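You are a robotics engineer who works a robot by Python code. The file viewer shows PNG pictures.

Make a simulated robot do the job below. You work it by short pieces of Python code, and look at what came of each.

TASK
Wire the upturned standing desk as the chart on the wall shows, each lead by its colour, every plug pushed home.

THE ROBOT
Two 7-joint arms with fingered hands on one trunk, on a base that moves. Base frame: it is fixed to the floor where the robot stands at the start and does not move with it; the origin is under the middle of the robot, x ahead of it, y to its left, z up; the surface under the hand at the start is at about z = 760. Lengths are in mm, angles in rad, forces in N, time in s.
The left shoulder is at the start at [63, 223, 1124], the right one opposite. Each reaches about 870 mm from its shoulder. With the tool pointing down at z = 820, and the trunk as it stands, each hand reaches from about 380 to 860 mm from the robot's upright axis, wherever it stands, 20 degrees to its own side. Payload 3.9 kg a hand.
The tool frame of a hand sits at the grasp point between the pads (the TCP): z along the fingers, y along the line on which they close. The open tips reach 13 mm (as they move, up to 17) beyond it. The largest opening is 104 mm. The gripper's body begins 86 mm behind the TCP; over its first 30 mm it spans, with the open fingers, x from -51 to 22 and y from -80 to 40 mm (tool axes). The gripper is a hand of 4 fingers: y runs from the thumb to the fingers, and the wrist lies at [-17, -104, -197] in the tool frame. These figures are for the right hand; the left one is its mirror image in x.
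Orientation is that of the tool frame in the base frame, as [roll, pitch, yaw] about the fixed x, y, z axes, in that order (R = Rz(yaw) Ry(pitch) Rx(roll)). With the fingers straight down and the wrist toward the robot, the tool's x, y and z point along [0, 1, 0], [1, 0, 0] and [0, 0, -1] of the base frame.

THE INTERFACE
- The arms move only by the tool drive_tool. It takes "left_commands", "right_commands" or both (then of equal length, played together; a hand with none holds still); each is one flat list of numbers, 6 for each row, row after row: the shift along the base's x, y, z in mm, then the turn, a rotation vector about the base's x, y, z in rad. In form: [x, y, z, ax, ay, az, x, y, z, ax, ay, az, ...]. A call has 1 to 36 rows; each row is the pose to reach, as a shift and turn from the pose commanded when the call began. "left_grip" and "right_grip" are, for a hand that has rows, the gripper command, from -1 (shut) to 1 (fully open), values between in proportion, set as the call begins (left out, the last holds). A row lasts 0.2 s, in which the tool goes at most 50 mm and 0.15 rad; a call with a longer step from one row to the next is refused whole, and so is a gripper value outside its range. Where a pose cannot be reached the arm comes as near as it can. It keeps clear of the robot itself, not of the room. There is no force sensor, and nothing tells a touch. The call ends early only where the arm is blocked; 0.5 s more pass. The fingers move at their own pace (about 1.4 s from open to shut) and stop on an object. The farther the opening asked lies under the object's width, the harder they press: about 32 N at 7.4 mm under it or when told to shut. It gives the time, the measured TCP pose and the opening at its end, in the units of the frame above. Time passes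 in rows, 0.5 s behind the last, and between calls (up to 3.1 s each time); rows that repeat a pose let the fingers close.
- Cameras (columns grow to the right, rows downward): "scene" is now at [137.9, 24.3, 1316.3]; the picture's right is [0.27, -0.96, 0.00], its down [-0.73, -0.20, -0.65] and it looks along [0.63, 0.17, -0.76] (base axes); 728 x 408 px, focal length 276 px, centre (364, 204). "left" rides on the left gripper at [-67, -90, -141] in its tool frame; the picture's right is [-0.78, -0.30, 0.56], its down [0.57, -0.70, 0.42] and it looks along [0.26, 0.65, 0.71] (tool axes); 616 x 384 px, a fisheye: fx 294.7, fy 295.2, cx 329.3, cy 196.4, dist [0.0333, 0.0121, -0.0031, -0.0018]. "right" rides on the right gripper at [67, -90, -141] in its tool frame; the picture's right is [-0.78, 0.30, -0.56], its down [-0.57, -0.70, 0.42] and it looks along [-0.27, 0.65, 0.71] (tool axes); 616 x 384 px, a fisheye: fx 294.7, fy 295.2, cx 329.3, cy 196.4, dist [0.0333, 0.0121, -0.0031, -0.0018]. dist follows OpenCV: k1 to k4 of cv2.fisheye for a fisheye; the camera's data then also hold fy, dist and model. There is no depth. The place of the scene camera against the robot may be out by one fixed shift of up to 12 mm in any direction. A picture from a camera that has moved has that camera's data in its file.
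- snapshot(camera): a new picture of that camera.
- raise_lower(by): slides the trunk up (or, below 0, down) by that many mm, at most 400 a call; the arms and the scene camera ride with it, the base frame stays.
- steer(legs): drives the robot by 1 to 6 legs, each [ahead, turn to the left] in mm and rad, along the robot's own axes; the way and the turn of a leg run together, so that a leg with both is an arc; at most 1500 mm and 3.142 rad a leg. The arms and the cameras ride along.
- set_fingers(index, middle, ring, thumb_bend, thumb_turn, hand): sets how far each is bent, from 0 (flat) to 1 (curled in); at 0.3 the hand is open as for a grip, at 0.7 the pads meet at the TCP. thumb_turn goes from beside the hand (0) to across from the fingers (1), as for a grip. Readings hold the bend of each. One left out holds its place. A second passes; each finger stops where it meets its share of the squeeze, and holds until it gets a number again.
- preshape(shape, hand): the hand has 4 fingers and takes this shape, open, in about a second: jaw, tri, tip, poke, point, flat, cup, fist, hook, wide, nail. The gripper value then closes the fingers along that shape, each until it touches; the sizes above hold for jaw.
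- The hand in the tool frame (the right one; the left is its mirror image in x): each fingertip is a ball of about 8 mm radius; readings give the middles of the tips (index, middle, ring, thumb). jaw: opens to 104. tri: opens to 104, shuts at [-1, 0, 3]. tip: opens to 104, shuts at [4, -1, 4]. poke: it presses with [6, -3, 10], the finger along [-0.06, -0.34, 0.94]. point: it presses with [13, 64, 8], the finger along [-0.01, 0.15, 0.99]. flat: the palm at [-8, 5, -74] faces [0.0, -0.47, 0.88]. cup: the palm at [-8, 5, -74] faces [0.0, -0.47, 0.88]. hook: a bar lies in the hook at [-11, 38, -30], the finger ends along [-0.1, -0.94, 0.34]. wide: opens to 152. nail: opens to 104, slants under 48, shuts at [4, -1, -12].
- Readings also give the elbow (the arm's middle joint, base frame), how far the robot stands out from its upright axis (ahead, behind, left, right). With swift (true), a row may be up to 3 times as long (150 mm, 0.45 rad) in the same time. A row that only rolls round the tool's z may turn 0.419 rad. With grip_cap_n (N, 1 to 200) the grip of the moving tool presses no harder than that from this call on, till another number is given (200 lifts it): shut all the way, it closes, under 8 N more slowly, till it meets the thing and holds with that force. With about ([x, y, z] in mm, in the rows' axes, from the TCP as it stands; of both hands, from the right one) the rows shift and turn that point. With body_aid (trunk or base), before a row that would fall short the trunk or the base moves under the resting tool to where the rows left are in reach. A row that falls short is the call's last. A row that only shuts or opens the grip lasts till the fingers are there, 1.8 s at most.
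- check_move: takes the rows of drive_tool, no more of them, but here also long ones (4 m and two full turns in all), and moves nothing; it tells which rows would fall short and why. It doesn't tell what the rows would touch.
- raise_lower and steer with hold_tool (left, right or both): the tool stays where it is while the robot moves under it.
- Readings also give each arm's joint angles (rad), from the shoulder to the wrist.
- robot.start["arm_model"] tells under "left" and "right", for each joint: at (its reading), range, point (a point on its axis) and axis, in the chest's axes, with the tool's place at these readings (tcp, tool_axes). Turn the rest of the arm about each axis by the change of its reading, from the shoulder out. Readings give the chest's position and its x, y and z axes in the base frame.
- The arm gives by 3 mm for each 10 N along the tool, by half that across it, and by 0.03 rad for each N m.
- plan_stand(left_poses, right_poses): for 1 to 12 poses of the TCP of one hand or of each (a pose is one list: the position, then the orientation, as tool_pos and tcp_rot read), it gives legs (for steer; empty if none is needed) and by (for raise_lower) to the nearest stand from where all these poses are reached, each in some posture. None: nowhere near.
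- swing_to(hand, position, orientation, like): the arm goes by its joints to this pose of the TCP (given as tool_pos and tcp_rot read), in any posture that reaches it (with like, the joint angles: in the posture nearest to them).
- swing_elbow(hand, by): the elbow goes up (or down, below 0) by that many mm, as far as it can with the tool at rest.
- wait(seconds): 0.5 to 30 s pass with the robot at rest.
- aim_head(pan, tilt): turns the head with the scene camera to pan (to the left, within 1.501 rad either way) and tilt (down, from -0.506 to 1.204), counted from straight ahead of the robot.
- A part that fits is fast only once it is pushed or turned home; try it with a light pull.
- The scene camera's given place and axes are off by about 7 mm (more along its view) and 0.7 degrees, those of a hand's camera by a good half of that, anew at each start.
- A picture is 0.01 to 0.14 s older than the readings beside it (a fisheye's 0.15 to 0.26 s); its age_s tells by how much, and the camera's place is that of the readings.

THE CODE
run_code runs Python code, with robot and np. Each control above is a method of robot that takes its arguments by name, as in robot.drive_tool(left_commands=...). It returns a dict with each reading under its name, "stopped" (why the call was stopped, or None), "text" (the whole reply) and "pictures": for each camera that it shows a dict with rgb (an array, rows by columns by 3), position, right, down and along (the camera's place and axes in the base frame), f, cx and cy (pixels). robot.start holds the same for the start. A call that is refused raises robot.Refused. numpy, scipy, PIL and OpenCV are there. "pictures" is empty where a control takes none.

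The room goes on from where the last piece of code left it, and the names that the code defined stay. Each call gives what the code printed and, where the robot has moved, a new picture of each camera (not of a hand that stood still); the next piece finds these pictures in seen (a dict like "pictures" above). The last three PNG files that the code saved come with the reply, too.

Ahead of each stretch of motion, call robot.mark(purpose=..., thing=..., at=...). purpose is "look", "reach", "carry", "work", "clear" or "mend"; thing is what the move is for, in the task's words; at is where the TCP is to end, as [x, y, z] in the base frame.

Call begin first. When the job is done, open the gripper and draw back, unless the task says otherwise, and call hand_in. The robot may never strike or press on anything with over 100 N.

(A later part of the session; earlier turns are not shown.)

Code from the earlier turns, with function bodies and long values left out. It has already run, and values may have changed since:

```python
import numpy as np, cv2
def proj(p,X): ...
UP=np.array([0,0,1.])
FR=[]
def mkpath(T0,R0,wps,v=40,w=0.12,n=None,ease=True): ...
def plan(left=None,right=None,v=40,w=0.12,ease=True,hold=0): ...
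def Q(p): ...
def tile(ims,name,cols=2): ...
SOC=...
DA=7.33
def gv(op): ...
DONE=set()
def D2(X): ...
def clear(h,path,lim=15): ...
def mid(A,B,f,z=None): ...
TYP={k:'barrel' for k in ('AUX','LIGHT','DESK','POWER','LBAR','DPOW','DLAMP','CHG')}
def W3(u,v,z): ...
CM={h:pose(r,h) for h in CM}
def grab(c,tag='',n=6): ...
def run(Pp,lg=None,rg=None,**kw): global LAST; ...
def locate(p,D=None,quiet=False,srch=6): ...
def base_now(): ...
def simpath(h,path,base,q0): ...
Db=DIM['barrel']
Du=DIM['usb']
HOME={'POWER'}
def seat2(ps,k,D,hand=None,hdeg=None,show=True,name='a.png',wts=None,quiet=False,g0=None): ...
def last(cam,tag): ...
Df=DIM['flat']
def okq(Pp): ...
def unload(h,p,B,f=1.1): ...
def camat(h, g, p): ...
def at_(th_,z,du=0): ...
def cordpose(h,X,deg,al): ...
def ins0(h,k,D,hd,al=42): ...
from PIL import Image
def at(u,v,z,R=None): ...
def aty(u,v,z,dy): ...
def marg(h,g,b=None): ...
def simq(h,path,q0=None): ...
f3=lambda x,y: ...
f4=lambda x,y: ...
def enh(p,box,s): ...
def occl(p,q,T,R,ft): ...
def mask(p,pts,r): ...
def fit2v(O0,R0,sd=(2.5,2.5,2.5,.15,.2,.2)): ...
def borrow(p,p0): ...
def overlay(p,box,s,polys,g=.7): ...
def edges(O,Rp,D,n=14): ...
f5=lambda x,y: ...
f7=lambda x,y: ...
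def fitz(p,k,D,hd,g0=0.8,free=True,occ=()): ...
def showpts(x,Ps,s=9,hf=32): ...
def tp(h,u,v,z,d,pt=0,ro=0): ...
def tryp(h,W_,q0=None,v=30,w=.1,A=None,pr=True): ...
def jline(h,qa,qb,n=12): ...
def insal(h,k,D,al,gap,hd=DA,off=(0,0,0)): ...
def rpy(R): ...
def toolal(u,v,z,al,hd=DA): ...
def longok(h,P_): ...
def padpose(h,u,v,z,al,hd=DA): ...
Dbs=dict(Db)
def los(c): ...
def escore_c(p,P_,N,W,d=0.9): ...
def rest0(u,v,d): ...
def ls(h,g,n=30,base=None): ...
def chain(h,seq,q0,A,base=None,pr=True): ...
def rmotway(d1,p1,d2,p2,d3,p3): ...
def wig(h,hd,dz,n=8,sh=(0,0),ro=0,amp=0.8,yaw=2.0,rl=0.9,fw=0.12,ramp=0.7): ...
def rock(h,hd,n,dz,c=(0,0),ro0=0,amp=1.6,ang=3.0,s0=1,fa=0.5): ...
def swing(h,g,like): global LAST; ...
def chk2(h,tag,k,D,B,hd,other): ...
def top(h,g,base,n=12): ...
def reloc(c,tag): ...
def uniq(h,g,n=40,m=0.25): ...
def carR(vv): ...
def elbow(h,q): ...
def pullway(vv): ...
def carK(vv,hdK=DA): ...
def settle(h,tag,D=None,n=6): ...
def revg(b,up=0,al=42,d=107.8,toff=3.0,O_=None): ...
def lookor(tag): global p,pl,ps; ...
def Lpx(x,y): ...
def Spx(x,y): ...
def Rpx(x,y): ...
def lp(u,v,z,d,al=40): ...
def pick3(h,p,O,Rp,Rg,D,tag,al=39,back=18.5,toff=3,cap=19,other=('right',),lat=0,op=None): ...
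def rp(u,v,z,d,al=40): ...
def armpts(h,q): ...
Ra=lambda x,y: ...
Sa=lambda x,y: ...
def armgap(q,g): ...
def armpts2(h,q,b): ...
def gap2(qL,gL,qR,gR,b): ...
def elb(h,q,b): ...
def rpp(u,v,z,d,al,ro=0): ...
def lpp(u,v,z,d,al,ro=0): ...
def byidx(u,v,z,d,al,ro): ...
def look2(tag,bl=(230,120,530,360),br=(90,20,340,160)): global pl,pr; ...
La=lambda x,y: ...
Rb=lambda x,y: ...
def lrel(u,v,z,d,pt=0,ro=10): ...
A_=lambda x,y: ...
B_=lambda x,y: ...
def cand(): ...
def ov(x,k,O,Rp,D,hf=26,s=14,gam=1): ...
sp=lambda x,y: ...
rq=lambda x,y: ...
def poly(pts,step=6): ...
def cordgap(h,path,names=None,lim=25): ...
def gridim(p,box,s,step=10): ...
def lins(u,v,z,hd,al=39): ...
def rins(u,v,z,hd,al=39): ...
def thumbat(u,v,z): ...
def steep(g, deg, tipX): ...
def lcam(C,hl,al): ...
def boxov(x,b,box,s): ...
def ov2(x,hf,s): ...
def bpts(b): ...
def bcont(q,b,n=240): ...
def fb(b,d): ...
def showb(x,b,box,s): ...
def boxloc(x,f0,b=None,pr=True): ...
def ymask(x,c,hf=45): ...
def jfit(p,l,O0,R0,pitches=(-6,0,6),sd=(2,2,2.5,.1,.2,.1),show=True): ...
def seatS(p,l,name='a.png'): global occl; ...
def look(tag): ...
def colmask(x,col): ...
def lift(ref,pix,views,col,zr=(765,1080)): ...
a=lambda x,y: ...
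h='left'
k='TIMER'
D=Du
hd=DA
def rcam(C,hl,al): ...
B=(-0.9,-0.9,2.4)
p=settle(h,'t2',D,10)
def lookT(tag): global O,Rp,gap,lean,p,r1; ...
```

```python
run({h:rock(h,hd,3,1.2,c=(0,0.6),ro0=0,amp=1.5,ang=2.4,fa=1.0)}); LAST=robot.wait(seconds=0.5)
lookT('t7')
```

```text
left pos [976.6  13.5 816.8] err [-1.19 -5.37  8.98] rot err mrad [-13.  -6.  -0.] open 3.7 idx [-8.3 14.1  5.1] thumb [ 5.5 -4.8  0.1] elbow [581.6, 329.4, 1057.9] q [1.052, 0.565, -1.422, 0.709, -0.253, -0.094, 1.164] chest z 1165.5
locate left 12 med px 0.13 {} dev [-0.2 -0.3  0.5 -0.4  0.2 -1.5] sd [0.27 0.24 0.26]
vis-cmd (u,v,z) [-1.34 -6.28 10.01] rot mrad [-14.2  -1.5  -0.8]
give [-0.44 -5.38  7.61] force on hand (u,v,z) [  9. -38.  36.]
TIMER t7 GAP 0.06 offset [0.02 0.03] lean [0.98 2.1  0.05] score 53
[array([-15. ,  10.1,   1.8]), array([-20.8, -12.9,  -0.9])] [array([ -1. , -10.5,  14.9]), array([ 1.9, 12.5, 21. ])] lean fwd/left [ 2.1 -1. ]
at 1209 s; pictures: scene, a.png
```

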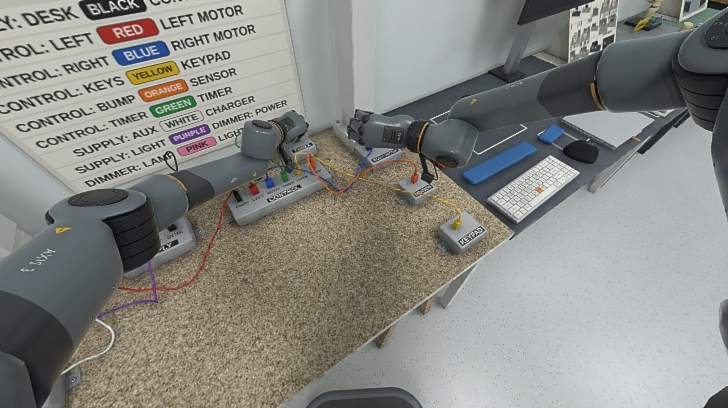

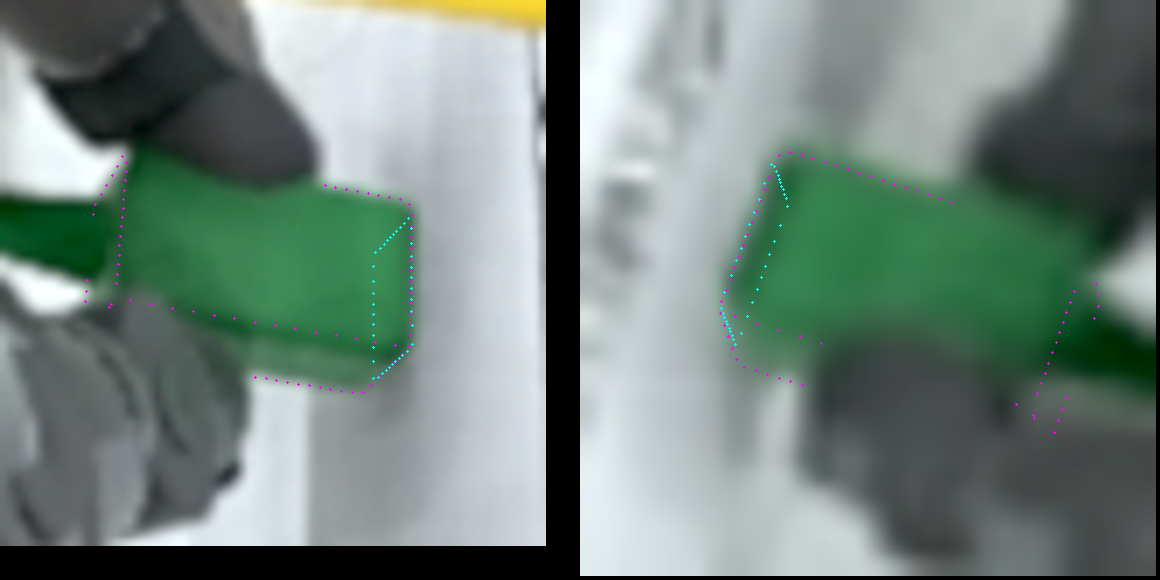

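```python
gU=unload(h,p,B,0.95); b1=(gU[0]+W3(-24,-3,20),gU[1]); b2=(gU[0]+W3(-70,-3,65),gU[1])
P_=[gU,gU]+mkpath(*gU,[b1],9,.1,ease=False)+mkpath(*b1,[b2],20,.1); cordgap(h,P_[3:],('green','yellow','blue','orange'),15); assert okq({h:P_}) is True
robot.mark(purpose='clear',thing='let go of the green plug in TIMER',at=[float(x) for x in b2[0]])
run(plan(left=[gU],v=6,ease=False)); run({h:P_},lg=gv(28)); DONE.add(k); HOME.add(k); LAST=robot.wait(seconds=0.5)
p=settle(h,'f1',None,10); r1=locate(grab('right','f1',10)); s1=locate(grab('scene','f1',8))
O,Rp,gap,lean=seat2([p,r1],k,D,h,hd,wts=[1,.8])
```

```text
cords left {'green': (-1, 'tcp', 0)}
left pos [977.8  11.2 818. ] err [-0.23 -2.55  2.95] rot err mrad [-6. -1.  3.] open 3.8 idx [-8.3 14.1  5.1] thumb [ 5.  -5.2  1.4] elbow [586.4, 330.3, 1063.6] q [1.079, 0.574, -1.475, 0.723, -0.215, -0.105, 1.178] chest z 1164.3
left pos [909.    0.6 881.4] err [ 0.02 -1.24  1.35] rot err mrad [1. 0. 0.] open 30.9 idx [-8.4 21.3  3.8] thumb [ -0.3 -24.1   4.3] elbow [603.1, 385.6, 1142.9] q [1.276, 0.864, -1.709, 1.347, 0.016, -0.438, 1.173] chest z 1164.7
locate left 39 med px 0.09 0 dev [ 0.1  0.1 -0.1  1.2  1.7  0.6] sd [0.28 0.36 0.32]
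vis-cmd (u,v,z) [-0.57 -0.81  2.47] rot mrad [0.9 1.5 2.8]
locate right 79 med px 0.07 0 dev [ 1.1 -1.4 -1.7 -0.6 -1.8  1.6] sd [0.1  0.15 0.19]
locate scene 507 med px 0.07 0 dev [-0.8  3.1  0.3  1.8  0.6  1.1] sd [0.32 0.29 0.22]
TIMER f1 GAP 0.15 offset [-0.    0.02] lean [-0.27  2.7  -0.83] score 58
at 1214 s; pictures: scene, left, a.png
```

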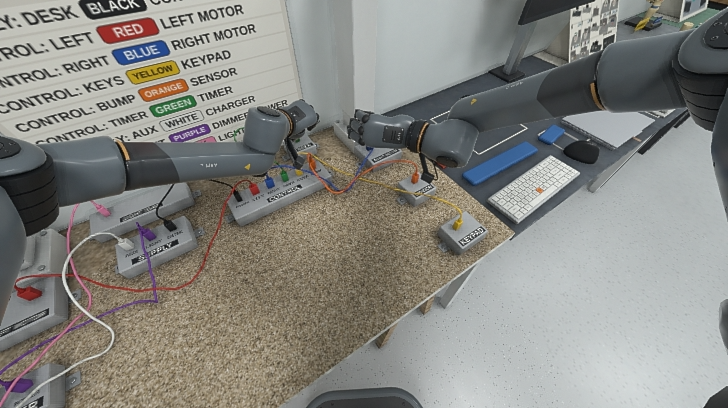

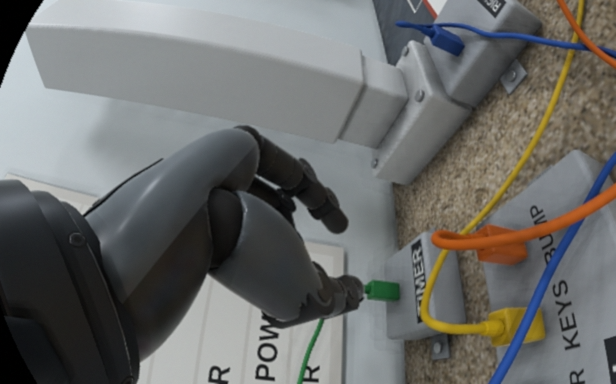

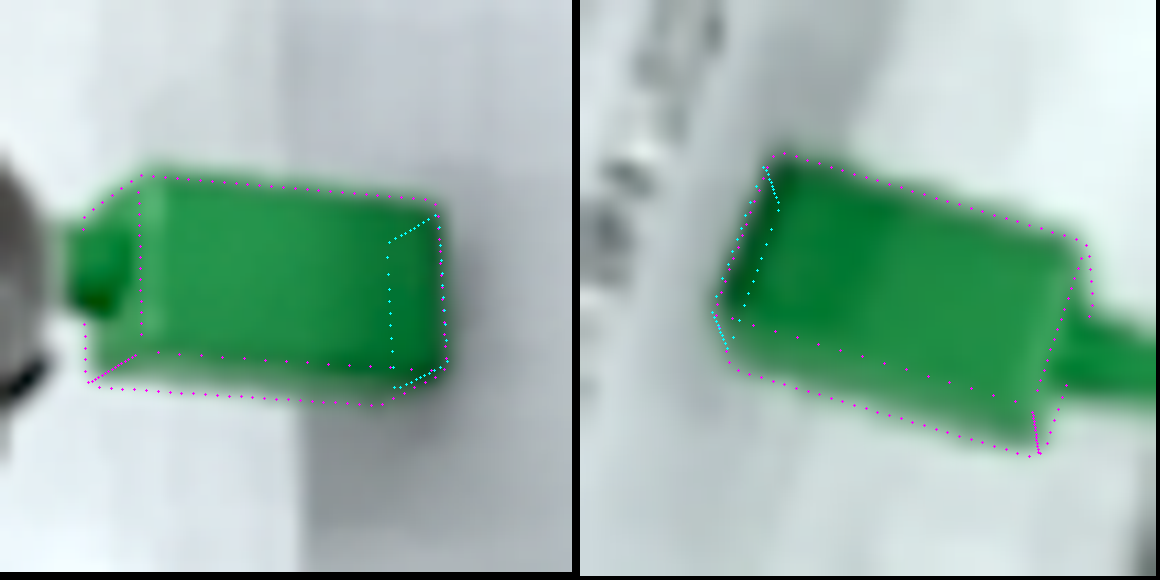

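```python
DD={s:{'usb':Du,'flat':Df,'barrel':Db}[TYP[s]] for s in SOC}; DD['LBAR']=Dbs; HDS={s:DA for s in SOC}; HDS.update(LBAR=26,CHG=72,AUX=-3)
def seatcheck(items,name):
    ims=[]
    for s,xs in items:
        O_,R_,g_,ln=seat2(xs,s,DD[s],None,HDS[s],wts=[1]*len(xs),name='tmp.png'); im=np.array(Image.open('tmp.png'))
        im=cv2.resize(im,None,fx=.5,fy=.5,interpolation=cv2.INTER_AREA); cv2.putText(im,'%s %.1f'%(s,g_),(5,18),0,.6,(255,255,0),2); ims.append(im)
    tile(ims,name,3)
pf=p; rf=r1; l9=last('left','o9')
seatcheck([('BUMP',[rf,last('left','t7')]),('KEYS',[rf,pf]),('CTIMER',[rf,l9]),('RIGHT',[rf,l9]),('LEFT',[rf,l9]),('POWER',[rf,last('left','o8')]),('RMOT',[rf,pf])],'a.png')
```

```text
BUMP f1 GAP 0.56 offset [-0.03  0.05] lean [-0.87  0.34  1.05] score 58
KEYS f1 GAP 0.32 offset [-0.05  0.04] lean [-0.23 -0.47 -0.5 ] score 60
CTIMER f1 GAP 0.86 offset [-0.04  0.  ] lean [ 0.69 -1.13  0.53] score 58
RIGHT f1 GAP 0.71 offset [-0.04  0.02] lean [-0.1  -0.01  0.69] score 59
LEFT f1 GAP 0.81 offset [-0.03  0.02] lean [-0.24 -0.31  0.32] score 61
POWER f1 GAP 0.89 offset [-0.03  0.01] lean [-1.3  -0.49  5.22] score 57
RMOT f1 GAP 0.44 offset [-0.02 -0.02] lean [ 0.72 -0.03 -0.47] score 61
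at 1214 s; pictures: tmp.png, a.png
```

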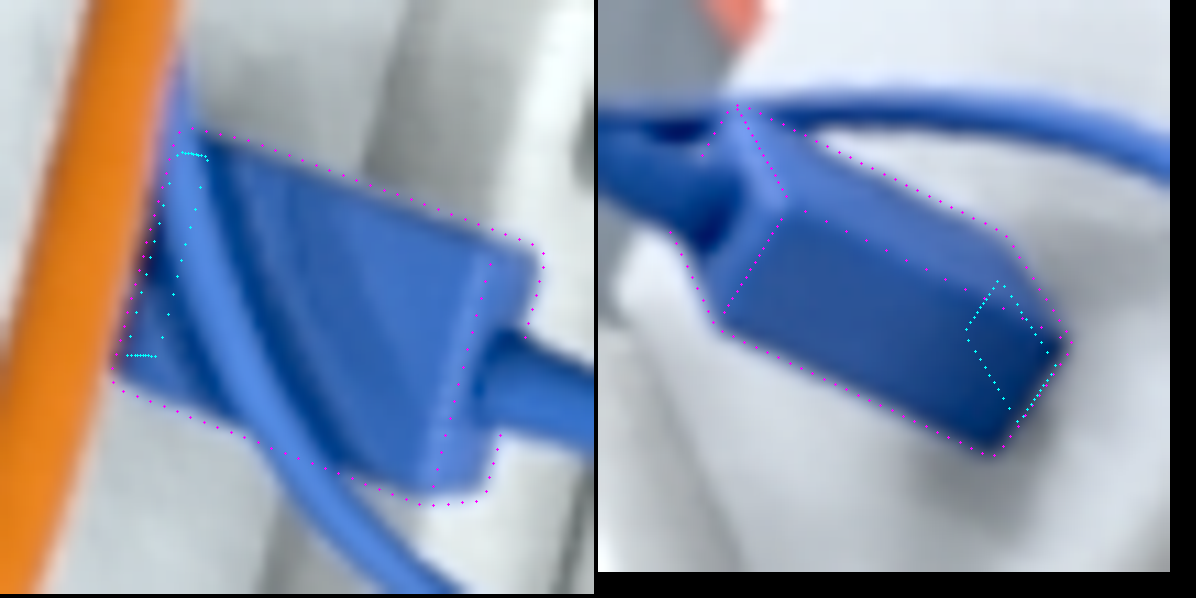

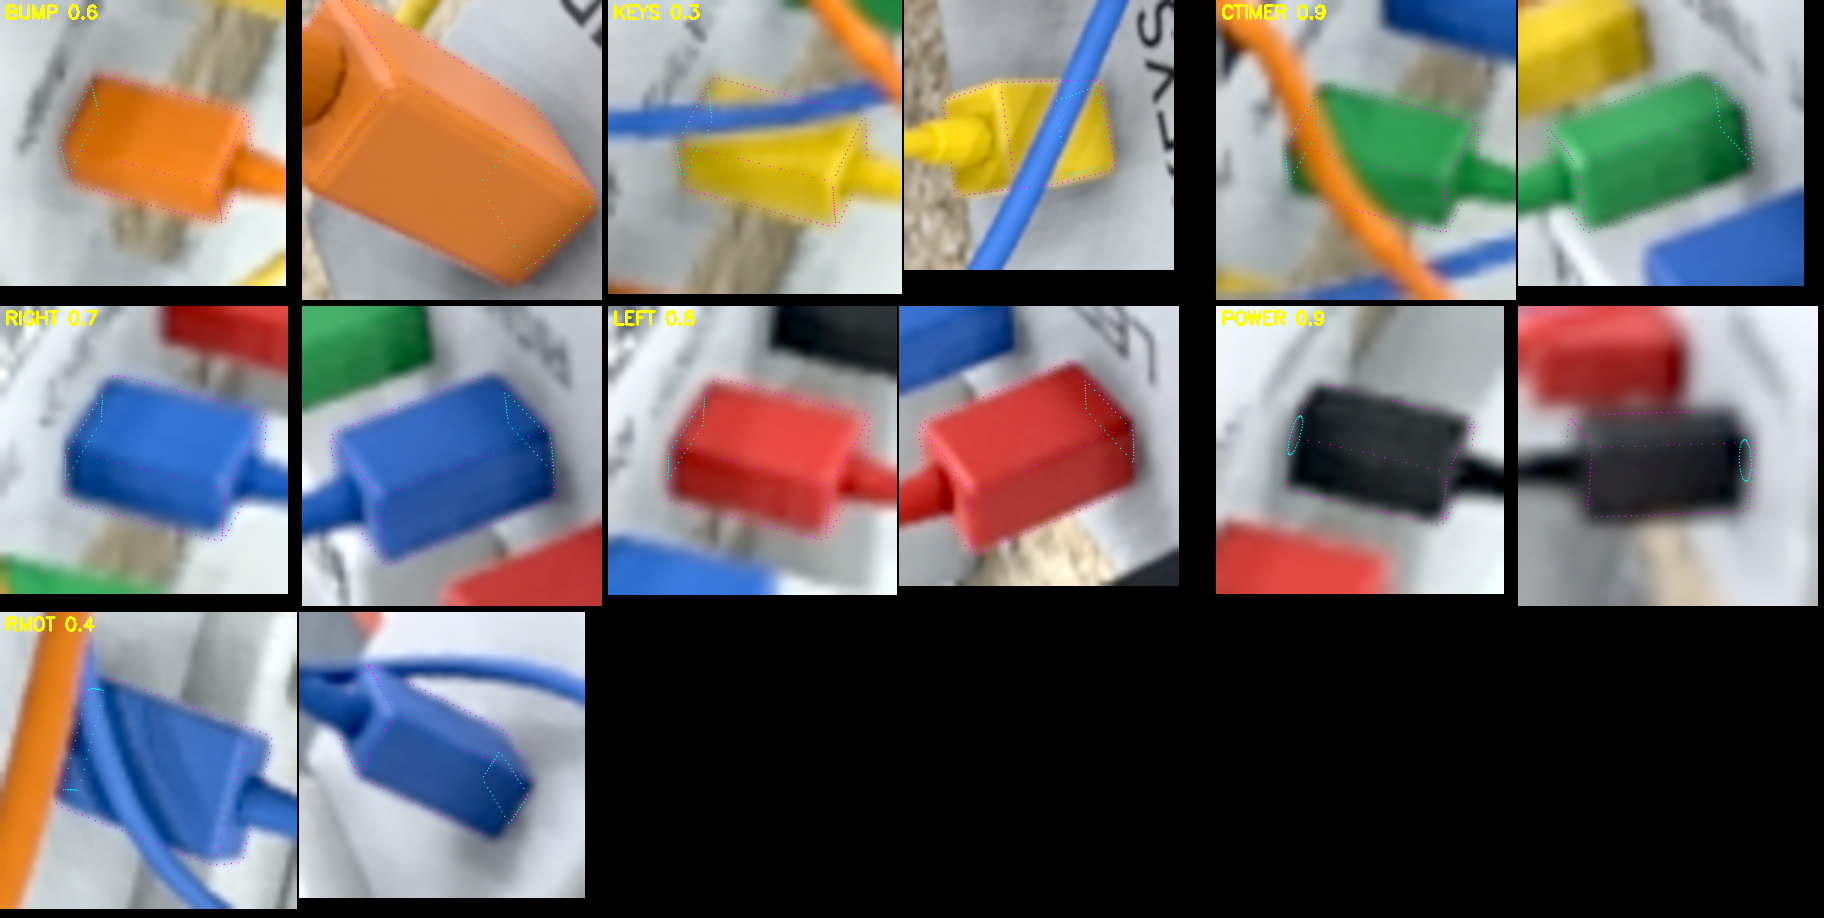

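```python
cands=[last(*t) for t in [('right','w1'),('left','w1'),('left','w2'),('right','w3'),('right','w11'),('left','w3'),('right','o2'),('right','o5'),('right','o7'),('right','o8'),('left','o8'),('left','o9'),('left','o22'),('right','o22'),('left','t1'),('right','t1'),('left','f1'),('right','f1')]]
import time
for s in SOC:
    out=[]
    for x in cands:
        q=Q(x); c=SOC[s]+UP*14; u=proj(q,c); d=np.linalg.norm(c-q['position'])
        if d<480 and (c-q['position'])@q['along']>0.35*d and 12<u[0]<604 and 12<u[1]<372:
            hand=(x['cam']=='right' and u[0]>305 and u[1]>125) or (x['cam']=='left' and u[0]<350 and 125<u[1]<330)
            if hand: continue
            O_,R_,g_,ln=seat2([x],s,DD[s],None,HDS[s],show=False,quiet=True); out.append('%s-%s(%d) %.1f'%(x['cam'][0],x['tag'],d,g_))
    print(s,' | '.join(out))
```

```text
AUX l-w1(339) 0.5 | l-w2(331) 3.5 | r-w3(369) 1.7 | r-w11(369) 0.6 | l-w3(190) 12.3 | r-o2(276) 0.2 | r-o5(290) 0.2 | r-o7(244) 0.1 | l-o8(284) 1.4
LIGHT l-w1(310) 0.1 | l-w2(300) 0.1 | r-w3(343) 0.2 | r-w11(343) 0.3 | l-w3(212) 0.2 | r-o2(262) 0.0 | r-o5(272) 0.1 | r-o7(225) 0.1 | l-o8(311) 0.4
DESK r-w1(474) 0.4 | l-w1(284) 0.1 | l-w2(274) 0.1 | r-w3(322) 0.1 | r-w11(322) 0.1 | l-w3(241) 0.5 | r-o2(255) 0.1 | r-o5(261) 0.0 | r-o7(214) -0.0 | l-o8(342) 0.4
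POWER r-w1(373) 0.6 | l-w1(245) 0.1 | l-w2(233) 0.1 | r-w3(294) 1.4 | r-w11(294) 0.9 | l-w3(370) 0.7 | r-o5(282) 0.1 | r-o7(247) 0.1 | l-o8(470) 0.8 | r-t1(462) 0.5 | r-f1(462) 0.3
LEFT r-w1(354) 0.2 | l-w1(251) 0.1 | l-w2(240) 0.1 | r-w3(301) 0.1 | r-w11(301) 0.0 | l-w3(407) 0.3 | r-o5(302) 0.1 | r-o7(271) 0.1 | l-o9(256) 0.4 | r-t1(430) 0.5 | r-f1(430) 0.5
RIGHT r-w1(339) 0.1 | l-w1(264) 0.1 | l-w2(253) 0.1 | r-w3(313) 0.1 | r-w11(313) 0.1 | l-w3(446) 0.2 | r-o5(326) 0.3 | l-o9(287) 0.4 | r-t1(400) 0.2 | r-f1(400) 0.3
CTIMER l-w1(282) 0.2 | l-w2(272) 0.1 | r-w3(330) 0.2 | r-w11(330) 0.2 | l-o9(321) 0.6 | r-t1(371) 0.6 | r-f1(371) 0.5
KEYS r-w1(324) 0.3 | l-w1(306) 0.3 | r-w3(351) 0.1 | r-w11(351) 0.1 | l-o9(357) 0.6 | l-t1(99) 0.3 | r-t1(346) 0.2 | l-f1(153) 0.2 | r-f1(346) 0.2
BUMP r-w1(324) 0.2 | r-w3(376) 0.2 | r-w11(376) 0.2 | l-o9(393) 0.2 | l-t1(111) 0.2 | r-t1(324) 0.4 | l-f1(163) 0.6 | r-f1(324) 0.2
LBAR l-w1(451) 1.0 | l-w2(446) 0.9 | l-w3(307) 0.3 | r-o2(395) 0.5 | r-o5(412) 0.6
TIMER r-w1(440) 4.9 | r-w3(479) 5.7 | r-w11(478) 5.6 | l-o9(476) 5.2 | l-t1(210) 5.4 | r-t1(438) 4.7 | l-f1(268) 0.2 | r-f1(438) 0.1
LMOT l-w1(464) 0.2 | l-w2(458) 0.3 | r-o2(365) 0.1 | r-o5(387) 0.3 | r-o7(352) 0.3
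RMOT r-w1(369) 0.1 | l-o22(322) 0.1 | r-o22(312) 0.2 | r-t1(268) 0.0 | l-f1(277) 0.7 | r-f1(269) 0.0
DPOW r-w3(437) 0.2 | r-w11(437) 4.7 | r-o5(340) 0.8
DLAMP r-w3(477) 9.1 | r-w11(478) 4.3
SENS l-o22(346) 0.6
KEYPAD 
CHG
at 1214 s; pictures: none, as the robot has not moved
```

```python
bs=base_now(); qL=np.array(LAST['left_joint angles']); qR=np.array(LAST['right_joint angles']); pr=last('right','f1')
for C,hl,al in (((300,-260,910),-25,10),((310,-210,910),-40,10),((330,-160,910),-55,10),((280,-290,900),-15,5)):
    gV=rcam(C,hl,al); q=camat('right',gV,pr); m=mid(CM['right'],gV,.5); m=(m[0]+UP*25,m[1])
    PR=mkpath(*CM['right'],[m,gV],32,.12); qq,fail,mm,worst=simpath('right',PR,bs,qR)
    print(C,hl,'tcp',D2(gV[0]).round(),'px',proj(q,SOC['KEYPAD']+UP*14).round(),proj(q,SOC['SENS']+UP*14).round(),len(PR),fail,round(mm,2),qq.round(2),okq({'right':PR})); cordgap('right',PR,None,40); clear('right',PR,40)
l1=last('left','f1')
for C,hl,al in (((520,200,930),5,25),((500,150,920),15,25),((540,150,920),0,25)):
    gL=lcam(C,hl,al); q=camat('left',gL,l1); m=(CM['left'][0]+W3(-90,30,70),CM['left'][1])
    PL=mkpath(*CM['left'],[m,gL],32,.12); qq,fail,mm,worst=simpath('left',PL,bs,qL)
    print(C,hl,'tcp',D2(gL[0]).round(),'px',[proj(q,SOC[s]+UP*14).round() for s in ('BUMP','CTIMER','POWER','AUX')],len(PL),fail,round(mm,2),qq.round(2),elbow('left',qq),okq({'left':PL})); cordgap('left',PL,None,40); clear('left',PL,40)
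```

```text
(300, -260, 910) -25 tcp [ 476. -274.  975.] px [ 67. 199.] [145. 210.] 11 [] 0.1 [ 1.68  1.76 -2.47  2.19 -1.72 -0.85  1.81] True
cords right {}
clear right []
(310, -210, 910) -40 tcp [ 476. -269.  975.] px [ 70. 210.] [156. 178.] 11 [] 0.16 [ 1.51  1.64 -2.4   2.32 -1.25 -1.08  1.36] True
cords right {}
clear right []
(330, -160, 910) -55 tcp [ 475. -260.  975.] px [ 77. 220.] [165. 148.] 11 [] 0.1 [ 1.4   1.41 -2.32  2.41 -0.89 -1.47  1.09] True
cords right {}
clear right []
(280, -290, 900) -15 tcp [ 450. -271.  978.] px [ 70. 193.] [125. 227.] 12 [] 0.1 [ 1.69  1.84 -2.47  2.13 -2.08 -0.93  2.06] True
cords right {'yellow': (40, 'cam', 1)}
clear right []
(520, 200, 930) 5 tcp [679. 119. 949.] px [array([426., 152.]), array([444., 196.]), array([475., 284.]), array([523., 509.])] 13 [10, 11, 12] 0.1 [ 1.16  1.71 -2.09  2.41 -0.92 -1.08  1.19] [ 556.  515. 1220.] True
cords left {'orange': (37, 'thIP', 0), 'yellow': (32, 'thIP', 0)}
clear left []
(500, 150, 920) 15 tcp [671.  98. 939.] px [array([420., 136.]), array([437., 187.]), array([463., 282.]), array([496., 490.])] 13 [10, 11, 12] 0.1 [ 1.13  1.41 -2.03  2.41 -0.67 -1.45  1.06] [ 606.  460. 1176.] True
cords left {'orange': (37, 'thIP', 0), 'yellow': (32, 'thIP', 0)}
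clear left []
(540, 150, 920) 0 tcp [691.  55. 939.] px [array([435., 193.]), array([455., 245.]), array([490., 350.]), array([531., 585.])] 11 [] 0.14 [ 1.13  1.5  -1.93  2.37 -0.79 -1.04  1.13] [ 595.  475. 1190.] True
cords left {'orange': (37, 'thIP', 0), 'yellow': (32, 'thIP', 0)}
clear left []
at 1214 s; pictures: scene
```

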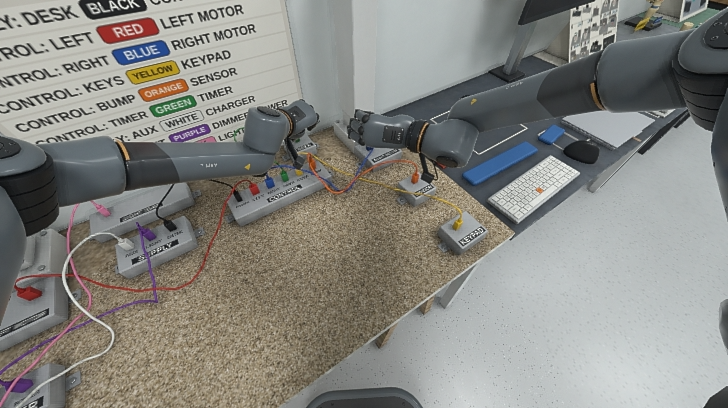

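```python
for C,hl,al in (((330,620,900),10,10),((320,660,900),-5,10),((340,690,900),-15,10),((330,700,890),-15,0)):
    gL=lcam(C,hl,al); q=camat('left',gL,l1)
    W_=[(CM['left'][0]+W3(-70,25,70),CM['left'][1]),lins(780,150,1010,DA,35),lins(700,430,1010,hl,20),gL]
    PL=mkpath(*CM['left'],W_,42,.13); qq,fail,mm,worst=simpath('left',PL,bs,qL)
    print(C,hl,'tcp',D2(gL[0]).round(),'px',[proj(q,SOC[s]+UP*14).round() for s in ('CHG','DPOW','DLAMP','LMOT')],len(PL),fail,round(mm,2),round(worst),qq.round(2),elbow('left',qq),okq({'left':PL})); cordgap('left',PL[2:],None,40); clear('left',PL,40)
```

```text
(330, 620, 900) 10 tcp [485. 552. 960.] px [array([563., 138.]), array([519., 237.]), array([534., 276.]), array([500., 275.])] 23 [9, 11, 12, 13, 14, 15, 16, 17, 19, 20, 21, 22] 0.1 155 [ 0.26  1.99 -2.47  1.83 -1.88 -1.91  1.89] [ 469.  564. 1259.]  row 14, 15, 16, 17, 18, 19, 20, 21, 22, 23 (row 14: joint 2 at its end (1 is at the shoulder); short b
cords left {}
clear left []
(320, 660, 900) -5 tcp [452. 554. 960.] px [array([552., 177.]), array([528., 285.]), array([543., 322.]), array([514., 332.])] 24 [11, 12, 13, 14, 15, 16, 17, 20, 21, 22, 23] 0.1 161 [-0.23  1.89 -2.04  1.66 -2.07 -1.91  1.8 ] [ 472.  571. 1235.] True
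cords left {}
clear left []
(340, 690, 900) -15 tcp [452. 563. 960.] px [array([548., 177.]), array([536., 306.]), array([551., 342.]), array([524., 365.])] 24 [11, 12, 13, 14, 15, 16, 20, 21, 22, 23] 0.1 168 [-0.24  1.89 -1.97  1.54 -2.18 -1.91  1.82] [ 473.  571. 1233.] True
cords left {}
clear left []
(330, 700, 890) -15 tcp [430. 578. 976.] px [array([571., 158.]), array([576., 285.]), array([592., 319.]), array([572., 345.])] 25 [12, 13, 14, 15, 16, 20, 21, 22, 23, 24] 0.1 159 [-1.05  1.76 -1.05  1.41 -2.2  -1.91  1.76] [ 438.  591. 1219.] True
cords left {}
clear left []
at 1214 s; pictures: scene
```

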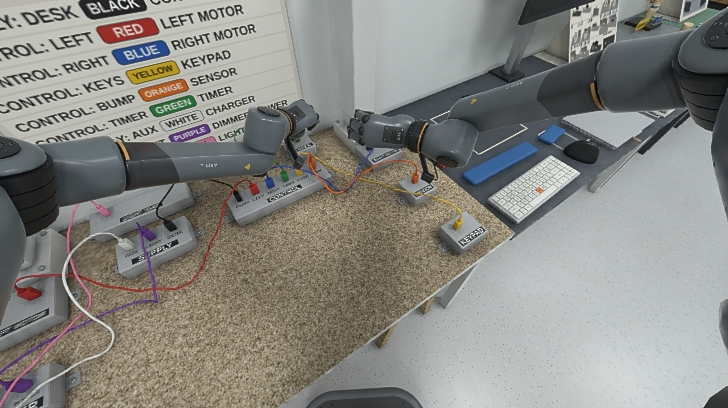

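```python
sf=locate(grab('scene','f2',16),quiet=True)
seatcheck([('KEYPAD',[l9,sf]),('KEYPAD',[last('left','o8'),last('scene','o8')]),('DPOW',[last('right','o5'),last('right','w3')]),('DPOW',[last('right','o8'),last('scene','w1')]),('SENS',[sf,last('left','o22')]),('LBAR',[last('left','w3'),last('right','o2')])],'a.png')
for x in FR:
    if 'fn' in x and x['cam']!='scene':
        q=Q(x)
        for s in ('KEYPAD','CHG','DLAMP'):
            c=SOC[s]+UP*14; u=proj(q,c); d=np.linalg.norm(c-q['position'])
            if d<420 and (c-q['position'])@q['along']>0.3*d and 8<u[0]<608 and 8<u[1]<376: x.setdefault('sees',set()).add(s)
for s in ('KEYPAD','CHG','DLAMP'): print(s,[(i,x['cam'],x['tag']) for i,x in enumerate(FR) if s in x.get('sees',())][-6:])
print(len(FR))
```

```text
KEYPAD o9 GAP 0.15 offset [ 0.04 -0.02] lean [-0.23 -0.15 -0.94] score 71
KEYPAD o8 GAP 0.40 offset [0.02 0.  ] lean [ 0.73 -0.28 -0.64] score 74
DPOW o5 GAP 0.64 offset [ 0.06 -0.01] lean [0.19 0.93 3.78] score 51
DPOW o8 GAP 0.86 offset [ 0.01 -0.01] lean [ 2.51 -0.71  3.51] score 54
SENS f2 GAP 0.21 offset [ 0.   -0.04] lean [-0.61  0.4  -0.4 ] score 68
LBAR w3 GAP 0.72 offset [-0.02  0.02] lean [-1.38  1.53 -1.91] score 51
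KEYPAD [(618, 'right', 'y24'), (621, 'right', 'y25'), (623, 'right', 'y26'), (625, 'right', 'y27'), (627, 'right', 'y28'), (631, 'right', 'k1')]
CHG [(680, 'right', 'o22'), (682, 'right', 'o23'), (684, 'right', 'o24'), (687, 'right', 'o25'), (690, 'right', 'o27'), (695, 'right', 'b1')]
DLAMP [(663, 'right', 'o14'), (665, 'right', 'o15'), (673, 'left', 'o19'), (675, 'left', 'o20'), (677, 'left', 'o21'), (679, 'left', 'o22')]
822
at 1214 s; pictures: tmp.png, a.png
```

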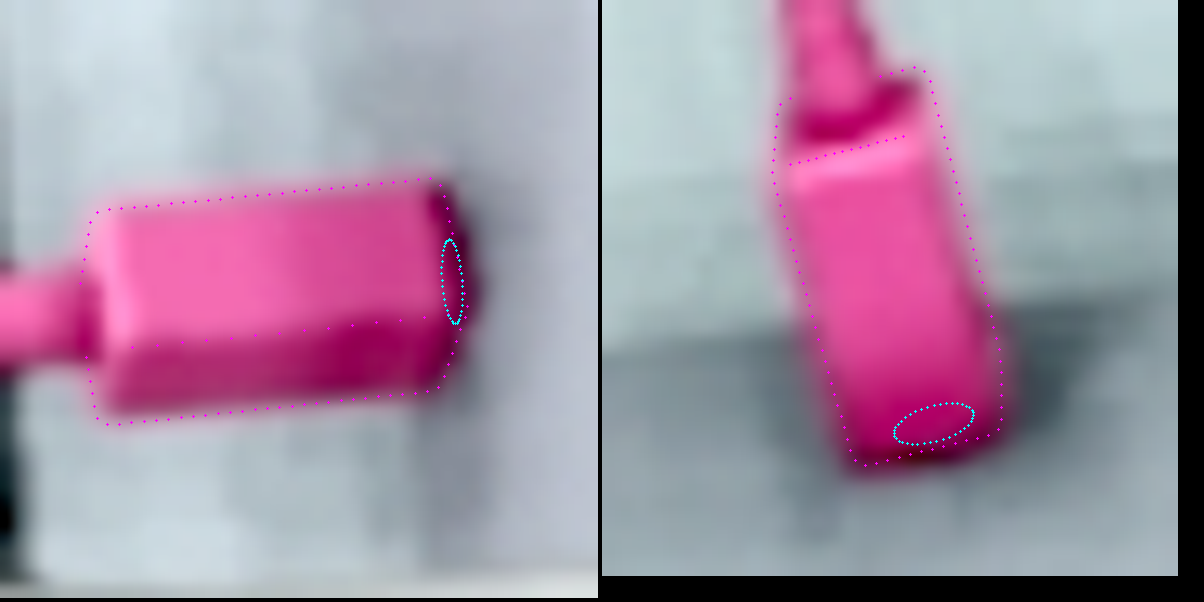

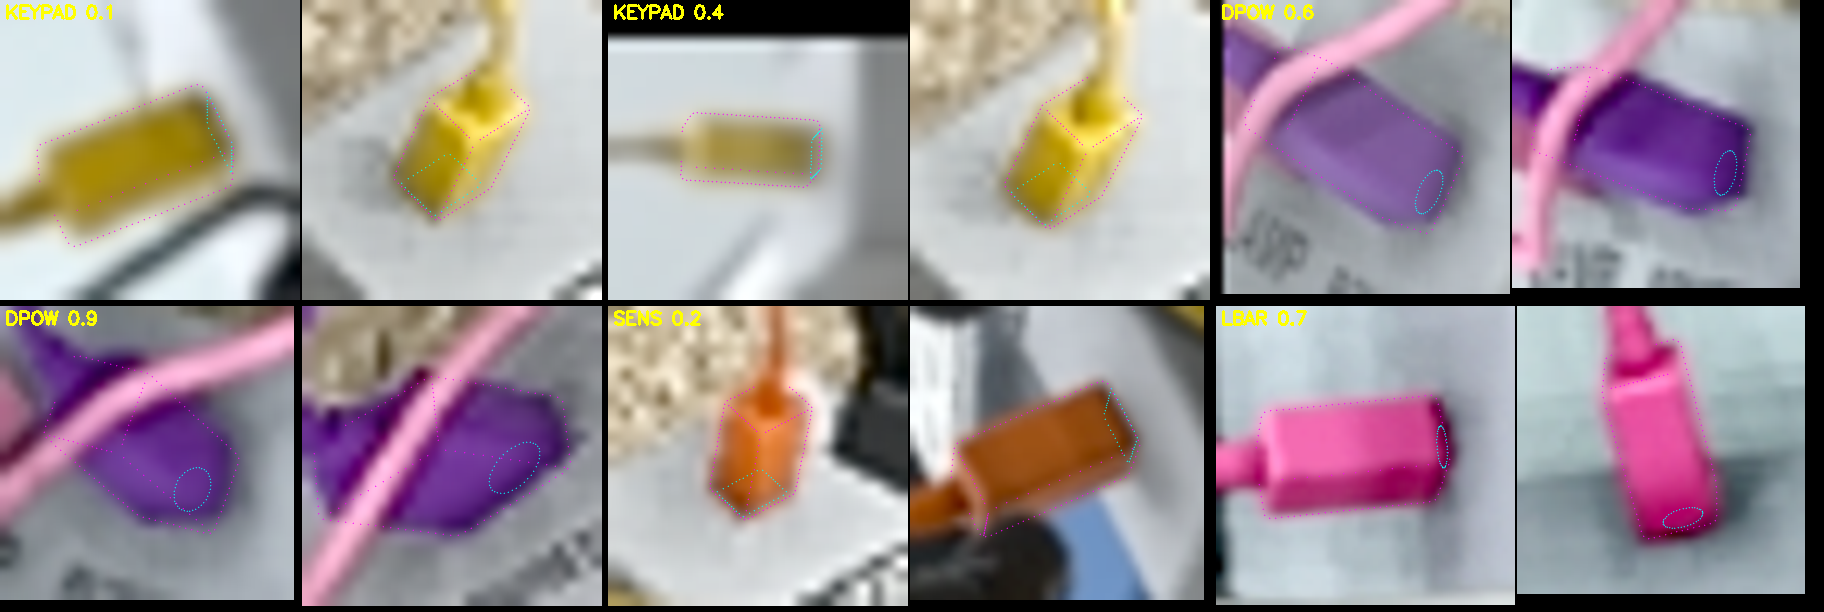

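```python
gLf=lins(790,60,1030,DA,35); PLf=mkpath(*CM['left'],[(CM['left'][0]+W3(-60,25,70),CM['left'][1]),gLf],30,.12); qLf,fail,mm,_=simpath('left',PLf,bs,qL); print('left',len(PLf),fail,round(mm,2),qLf.round(2),elbow('left',qLf),okq({'left':PLf})); cordgap('left',PLf[2:],None,40)
opts={}
for nm,gV in (('ins55',rcam((450,150,900),52,12)),('ins45',rcam((440,200,900),42,12)),('ins60',rcam((500,180,900),60,12)),('pick',rpp(560,230,900,135,60)),('pick2',rpp(540,200,900,150,65))):
    q=camat('right',gV,pr); m=mid(CM['right'],gV,.45); m=(m[0]+W3(-50,0,15),m[1])
    PR=mkpath(*CM['right'],[m,gV],38,.13); qq,fail,mm,worst=simpath('right',PR,bs,qR); opts[nm]=(PR,qq)
    print(nm,'cam',D2(q['position']).round(),'tcp',D2(gV[0]).round(),'px',[proj(q,SOC[s]+UP*14).round().tolist() for s in ('CHG','DPOW','DLAMP','LMOT')],len(PR),fail,round(mm,2),qq.round(2),'gap',gap2(qLf,gLf,qq,gV,bs),okq({'right':PR})); cordgap('right',PR,None,40)
```

```text
left 11 [] 0.16 [ 1.46  1.69 -1.83  2.35 -0.14 -0.73  0.95] [ 568.  495. 1249.] True
cords left {}
ins55 cam [450. 150. 900.] tcp [504. 320. 960.] px [[199.0, 126.0], [168.0, 248.0], [177.0, 237.0], [154.0, 346.0]] 17 [] 0.36 [ 1.75  0.19 -1.91  1.76 -1.73 -0.66  2.04] gap 84 True
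cords right {}
ins45 cam [440. 200. 900.] tcp [523. 358. 960.] px [[203.0, 84.0], [170.0, 219.0], [181.0, 205.0], [159.0, 318.0]] 18 [] 0.36 [ 1.63  0.08 -1.86  1.72 -1.36 -0.59  1.64] gap 97 True
cords right {}
ins60 cam [500. 180. 900.] tcp [530. 356. 960.] px [[194.0, 126.0], [156.0, 262.0], [166.0, 253.0], [140.0, 378.0]] 18 [] 0.36 [ 1.86  0.03 -1.9   1.52 -1.92 -0.76  2.37] gap 28 True
cords right {}
pick cam [ 545.  114. 1048.] tcp [563. 226. 898.] px [[187.0, 226.0], [258.0, 147.0], [246.0, 142.0], [328.0, 77.0]] 21 [6, 7, 8, 9, 10, 11, 12, 13, 14, 15, 16, 17, 18, 19, 20] 0.1 [ 2.63 -0.21 -2.41  1.38 -1.57 -1.    2.9 ] gap -13 : row 8, 9, 10 (row 8: joint 7 at its end (1 is at the shoulder); short by 18.0 mm and 0.087 rad; anoth
cords right {}
pick2 cam [ 566.   77. 1041.] tcp [544. 197. 898.] px [[234.0, 174.0], [308.0, 108.0], [298.0, 102.0], [383.0, 46.0]] 21 [4, 5, 6, 7, 8, 9, 10, 11, 12, 13, 14, 15, 16, 17, 18, 19, 20] 0.1 [ 2.59 -0.27 -2.47  1.34 -1.59 -1.27  2.9 ] gap 1 : row 6, 7, 8, 9, 10, 11, 12, 13, 14, 15, 16, 17, 18, 19, 20, 21 (row 6: joint 3, 7 at its end (1 is at
cords right {}
at 1214 s; pictures: scene
```

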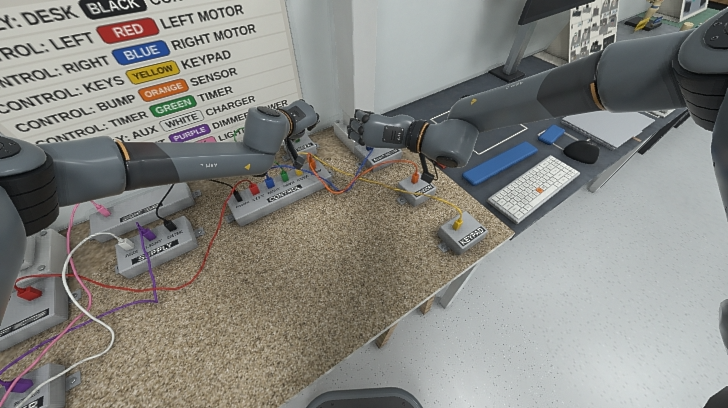

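```python
gLf=lins(805,20,1020,DA,35); gV=rcam((440,190,905),44,12); m=mid(CM['right'],gV,.45); m=(m[0]+W3(-60,0,10),m[1])
PR=mkpath(*CM['right'],[m,gV],36,.13); n=len(PR)
PLf=mkpath(*CM['left'],[(CM['left'][0]+W3(-55,25,70),CM['left'][1]),gLf],30,.12); PL_=PLf+[PLf[-1]]*(n-len(PLf))
gaps=[gap2(simpath('left',PL_[:i+1],bs,qL)[0],PL_[i],simpath('right',PR[:i+1],bs,qR)[0],PR[i],bs) for i in range(0,n,2)]; ok=okq({'left':PL_,'right':PR}); print(gaps,ok)
assert ok is True and min(gaps)>35
robot.mark(purpose='clear',thing='draw both hands back, facing CHARGER and DIMMER',at=[float(x) for x in gV[0]])
run({'left':PL_,'right':PR},lg=0.8,rg=0.8); LAST=robot.wait(seconds=0.5)
rz=locate(grab('right','z1',14)); lz=locate(grab('left','z1',10)); sz=locate(grab('scene','z1',10))
def bestyaw(s,xs):
    r=[]
    for dy in (-30,-15,0,15,30):
        import io,contextlib
        b=io.StringIO()
        with contextlib.redirect_stdout(b): seat2(xs,s,DD[s],None,HDS[s]+dy,show=False,wts=[1]*len(xs))
        r.append((float(b.getvalue().split()[-1]),dy,b.getvalue().strip()))
    r.sort(reverse=True); print(r[0],r[1][2]); HDS[s]+=r[0][1]
for s in ('CHG','DPOW','DLAMP'): bestyaw(s,[rz])
seatcheck([(s,[rz]) for s in ('CHG','DPOW','DLAMP','LMOT')],'a.png')
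```

```text
[84, 46, 41, 47, 55, 51, 83, 116, 107, 105] True
left pos [ 796.8  121.5 1027.8] err [ 1.58 -1.04  2.45] rot err mrad [-2. -0.  3.] open 91.4 idx [-13.   52.4   3.9] thumb [  0.3 -56.1   2.2] elbow [538.2, 526.4, 1241.2] q [1.499, 1.51, -1.84, 2.229, -0.089, -0.778, 0.965] chest z 1163.3
right pos [468.8 414.4 963.6] err [ 0.24  0.72 -0.99] rot err mrad [-3.  6. -4.] open 93.9 idx [11.6 54.5  5.4] thumb [  0.1 -54.1   2.5] elbow [432.2, -87.5, 1173.2] q [1.656, 0.124, -1.854, 1.751, -1.419, -0.578, 1.705] chest z 1163.3
locate right 148 med px 0.12 0 dev [ 1.1 -1.5 -2.2 -1.7 -3.1  0. ] sd [0.12 0.11 0.13]
locate left 66 med px 0.13 0 dev [-1.1 -1.5  0.2  0.3 -0.4 -0.1] sd [0.32 0.34 0.28]
locate scene 254 med px 0.06 0 dev [-0.6  2.7  0.6  2.4  0.9  1.1] sd [0.43 0.43 0.29]
(34.0, 15, 'CHG z1 GAP 0.10 offset [-0.01 -0.01] lean [-1.55  0.82 -3.14] score 34') CHG z1 GAP 0.10 offset [ 0.01 -0.02] lean [-2.13  0.15 -4.82] score 34
(58.0, 30, 'DPOW z1 GAP 0.50 offset [ 0.04 -0.02] lean [ 0.48 -0.34  0.58] score 58') DPOW z1 GAP 0.62 offset [ 0.03 -0.01] lean [-0.32  0.39  2.04] score 58
(53.0, -15, 'DLAMP z1 GAP 0.06 offset [-0.01 -0.  ] lean [  3.05  -1.35 -11.  ] score 53') DLAMP z1 GAP 0.04 offset [-0.01 -0.01] lean [ 2.65 -1.57  3.52] score 53
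CHG z1 GAP 0.10 offset [-0.01 -0.01] lean [-1.55  0.82 -3.14] score 34
DPOW z1 GAP 0.50 offset [ 0.04 -0.02] lean [ 0.48 -0.34  0.58] score 58
DLAMP z1 GAP 0.06 offset [-0.01 -0.  ] lean [  3.05  -1.35 -11.  ] score 53
LMOT z1 GAP 0.32 offset [-0.01  0.02] lean [-0.86  1.9   0.14] score 68
at 1218 s; pictures: scene, right, left, tmp.png, a.png
```

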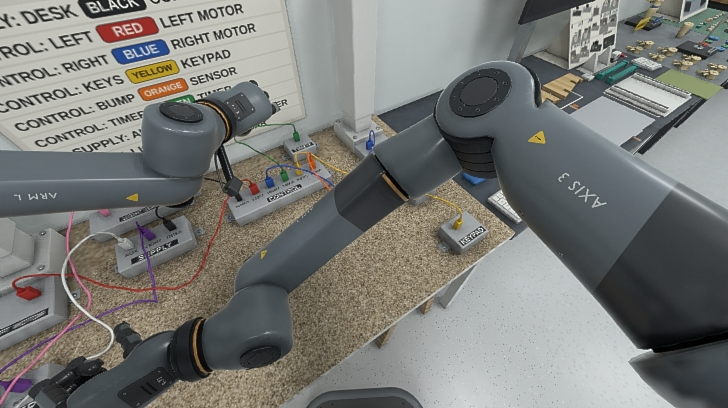

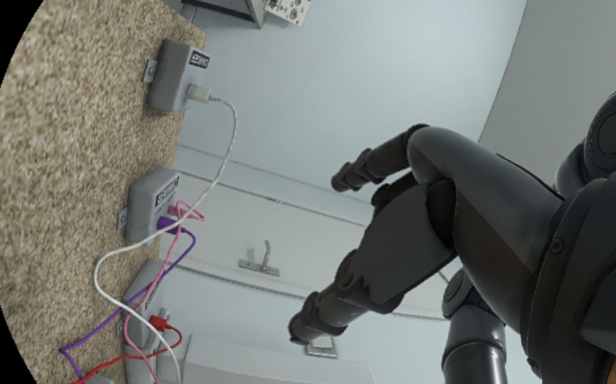

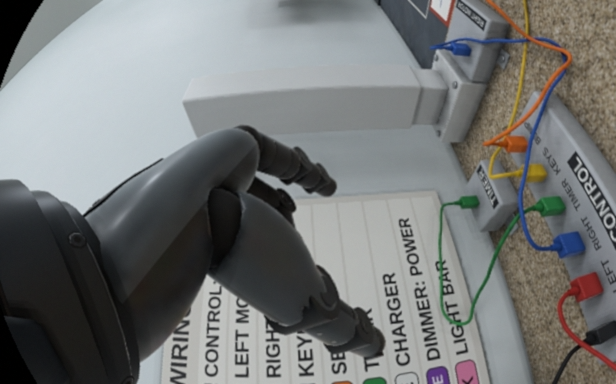

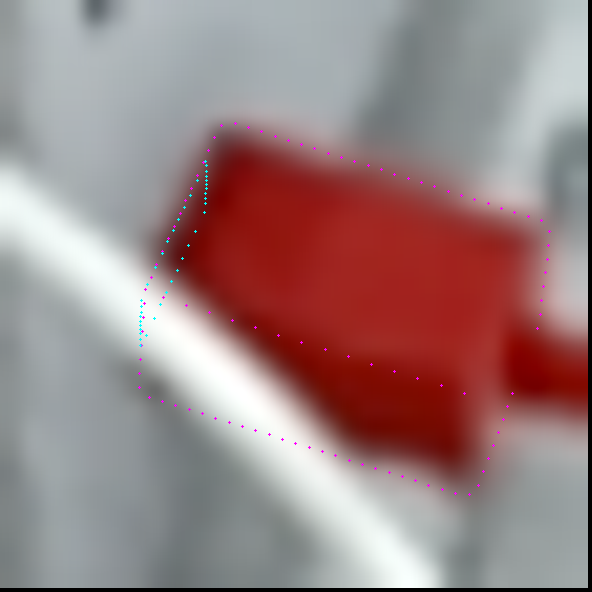

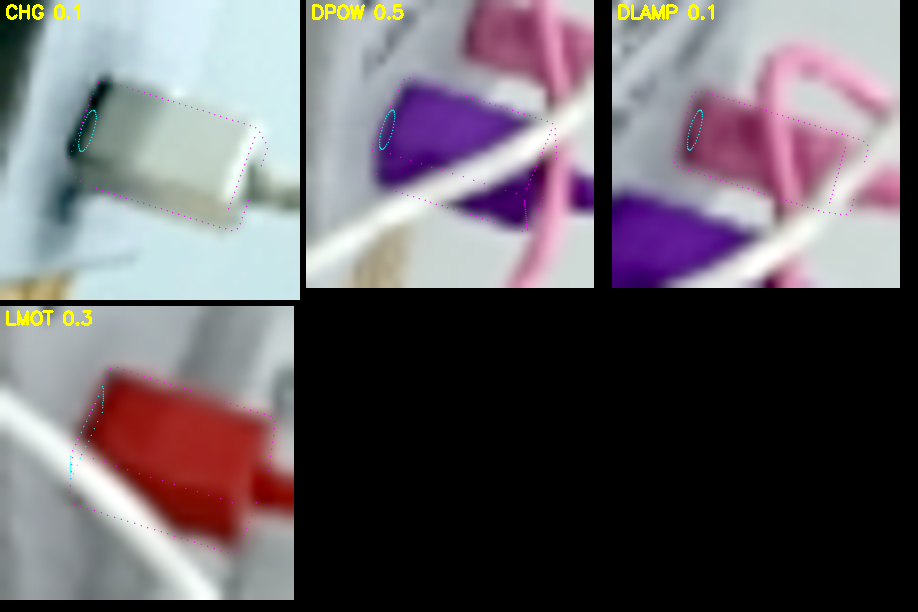

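```python
seatcheck([(s,[lz]) for s in ('BUMP','KEYS','CTIMER','RIGHT','LEFT','POWER','TIMER','RMOT')]+[(s,[sz]) for s in ('AUX','LIGHT','KEYPAD')],'a.png')
```

```text
BUMP z1 GAP 0.20 offset [0.02 0.01] lean [3.09 3.41 0.26] score 62
KEYS z1 GAP 0.81 offset [0.02 0.01] lean [ 0.03  0.25 -0.37] score 63
CTIMER z1 GAP 0.17 offset [-0.02 -0.03] lean [ 0.52  1.44 -0.24] score 54
RIGHT z1 GAP 0.12 offset [-0.01  0.02] lean [ 0.25  2.11 -0.99] score 57
LEFT z1 GAP 0.06 offset [-0.03 -0.04] lean [ 0.06  1.84 -0.79] score 63
POWER z1 GAP 0.31 offset [0.01 0.05] lean [-2.01  1.64  5.62] score 45
TIMER z1 GAP 0.22 offset [ 0. -0.] lean [ 2.22  2.09 -0.96] score 55
RMOT z1 GAP 0.50 offset [-0.   -0.01] lean [4.39 2.35 1.47] score 55
AUX z1 GAP 1.40 offset [ 0.02 -0.04] lean [-0.49  0.57  3.41] score 48
LIGHT z1 GAP 0.16 offset [0.01 0.01] lean [ 0.15  1.78 10.91] score 56
KEYPAD z1 GAP 1.05 offset [0.03 0.01] lean [-2.83 -3.09  0.96] score 74
at 1218 s; pictures: tmp.png, a.png
```

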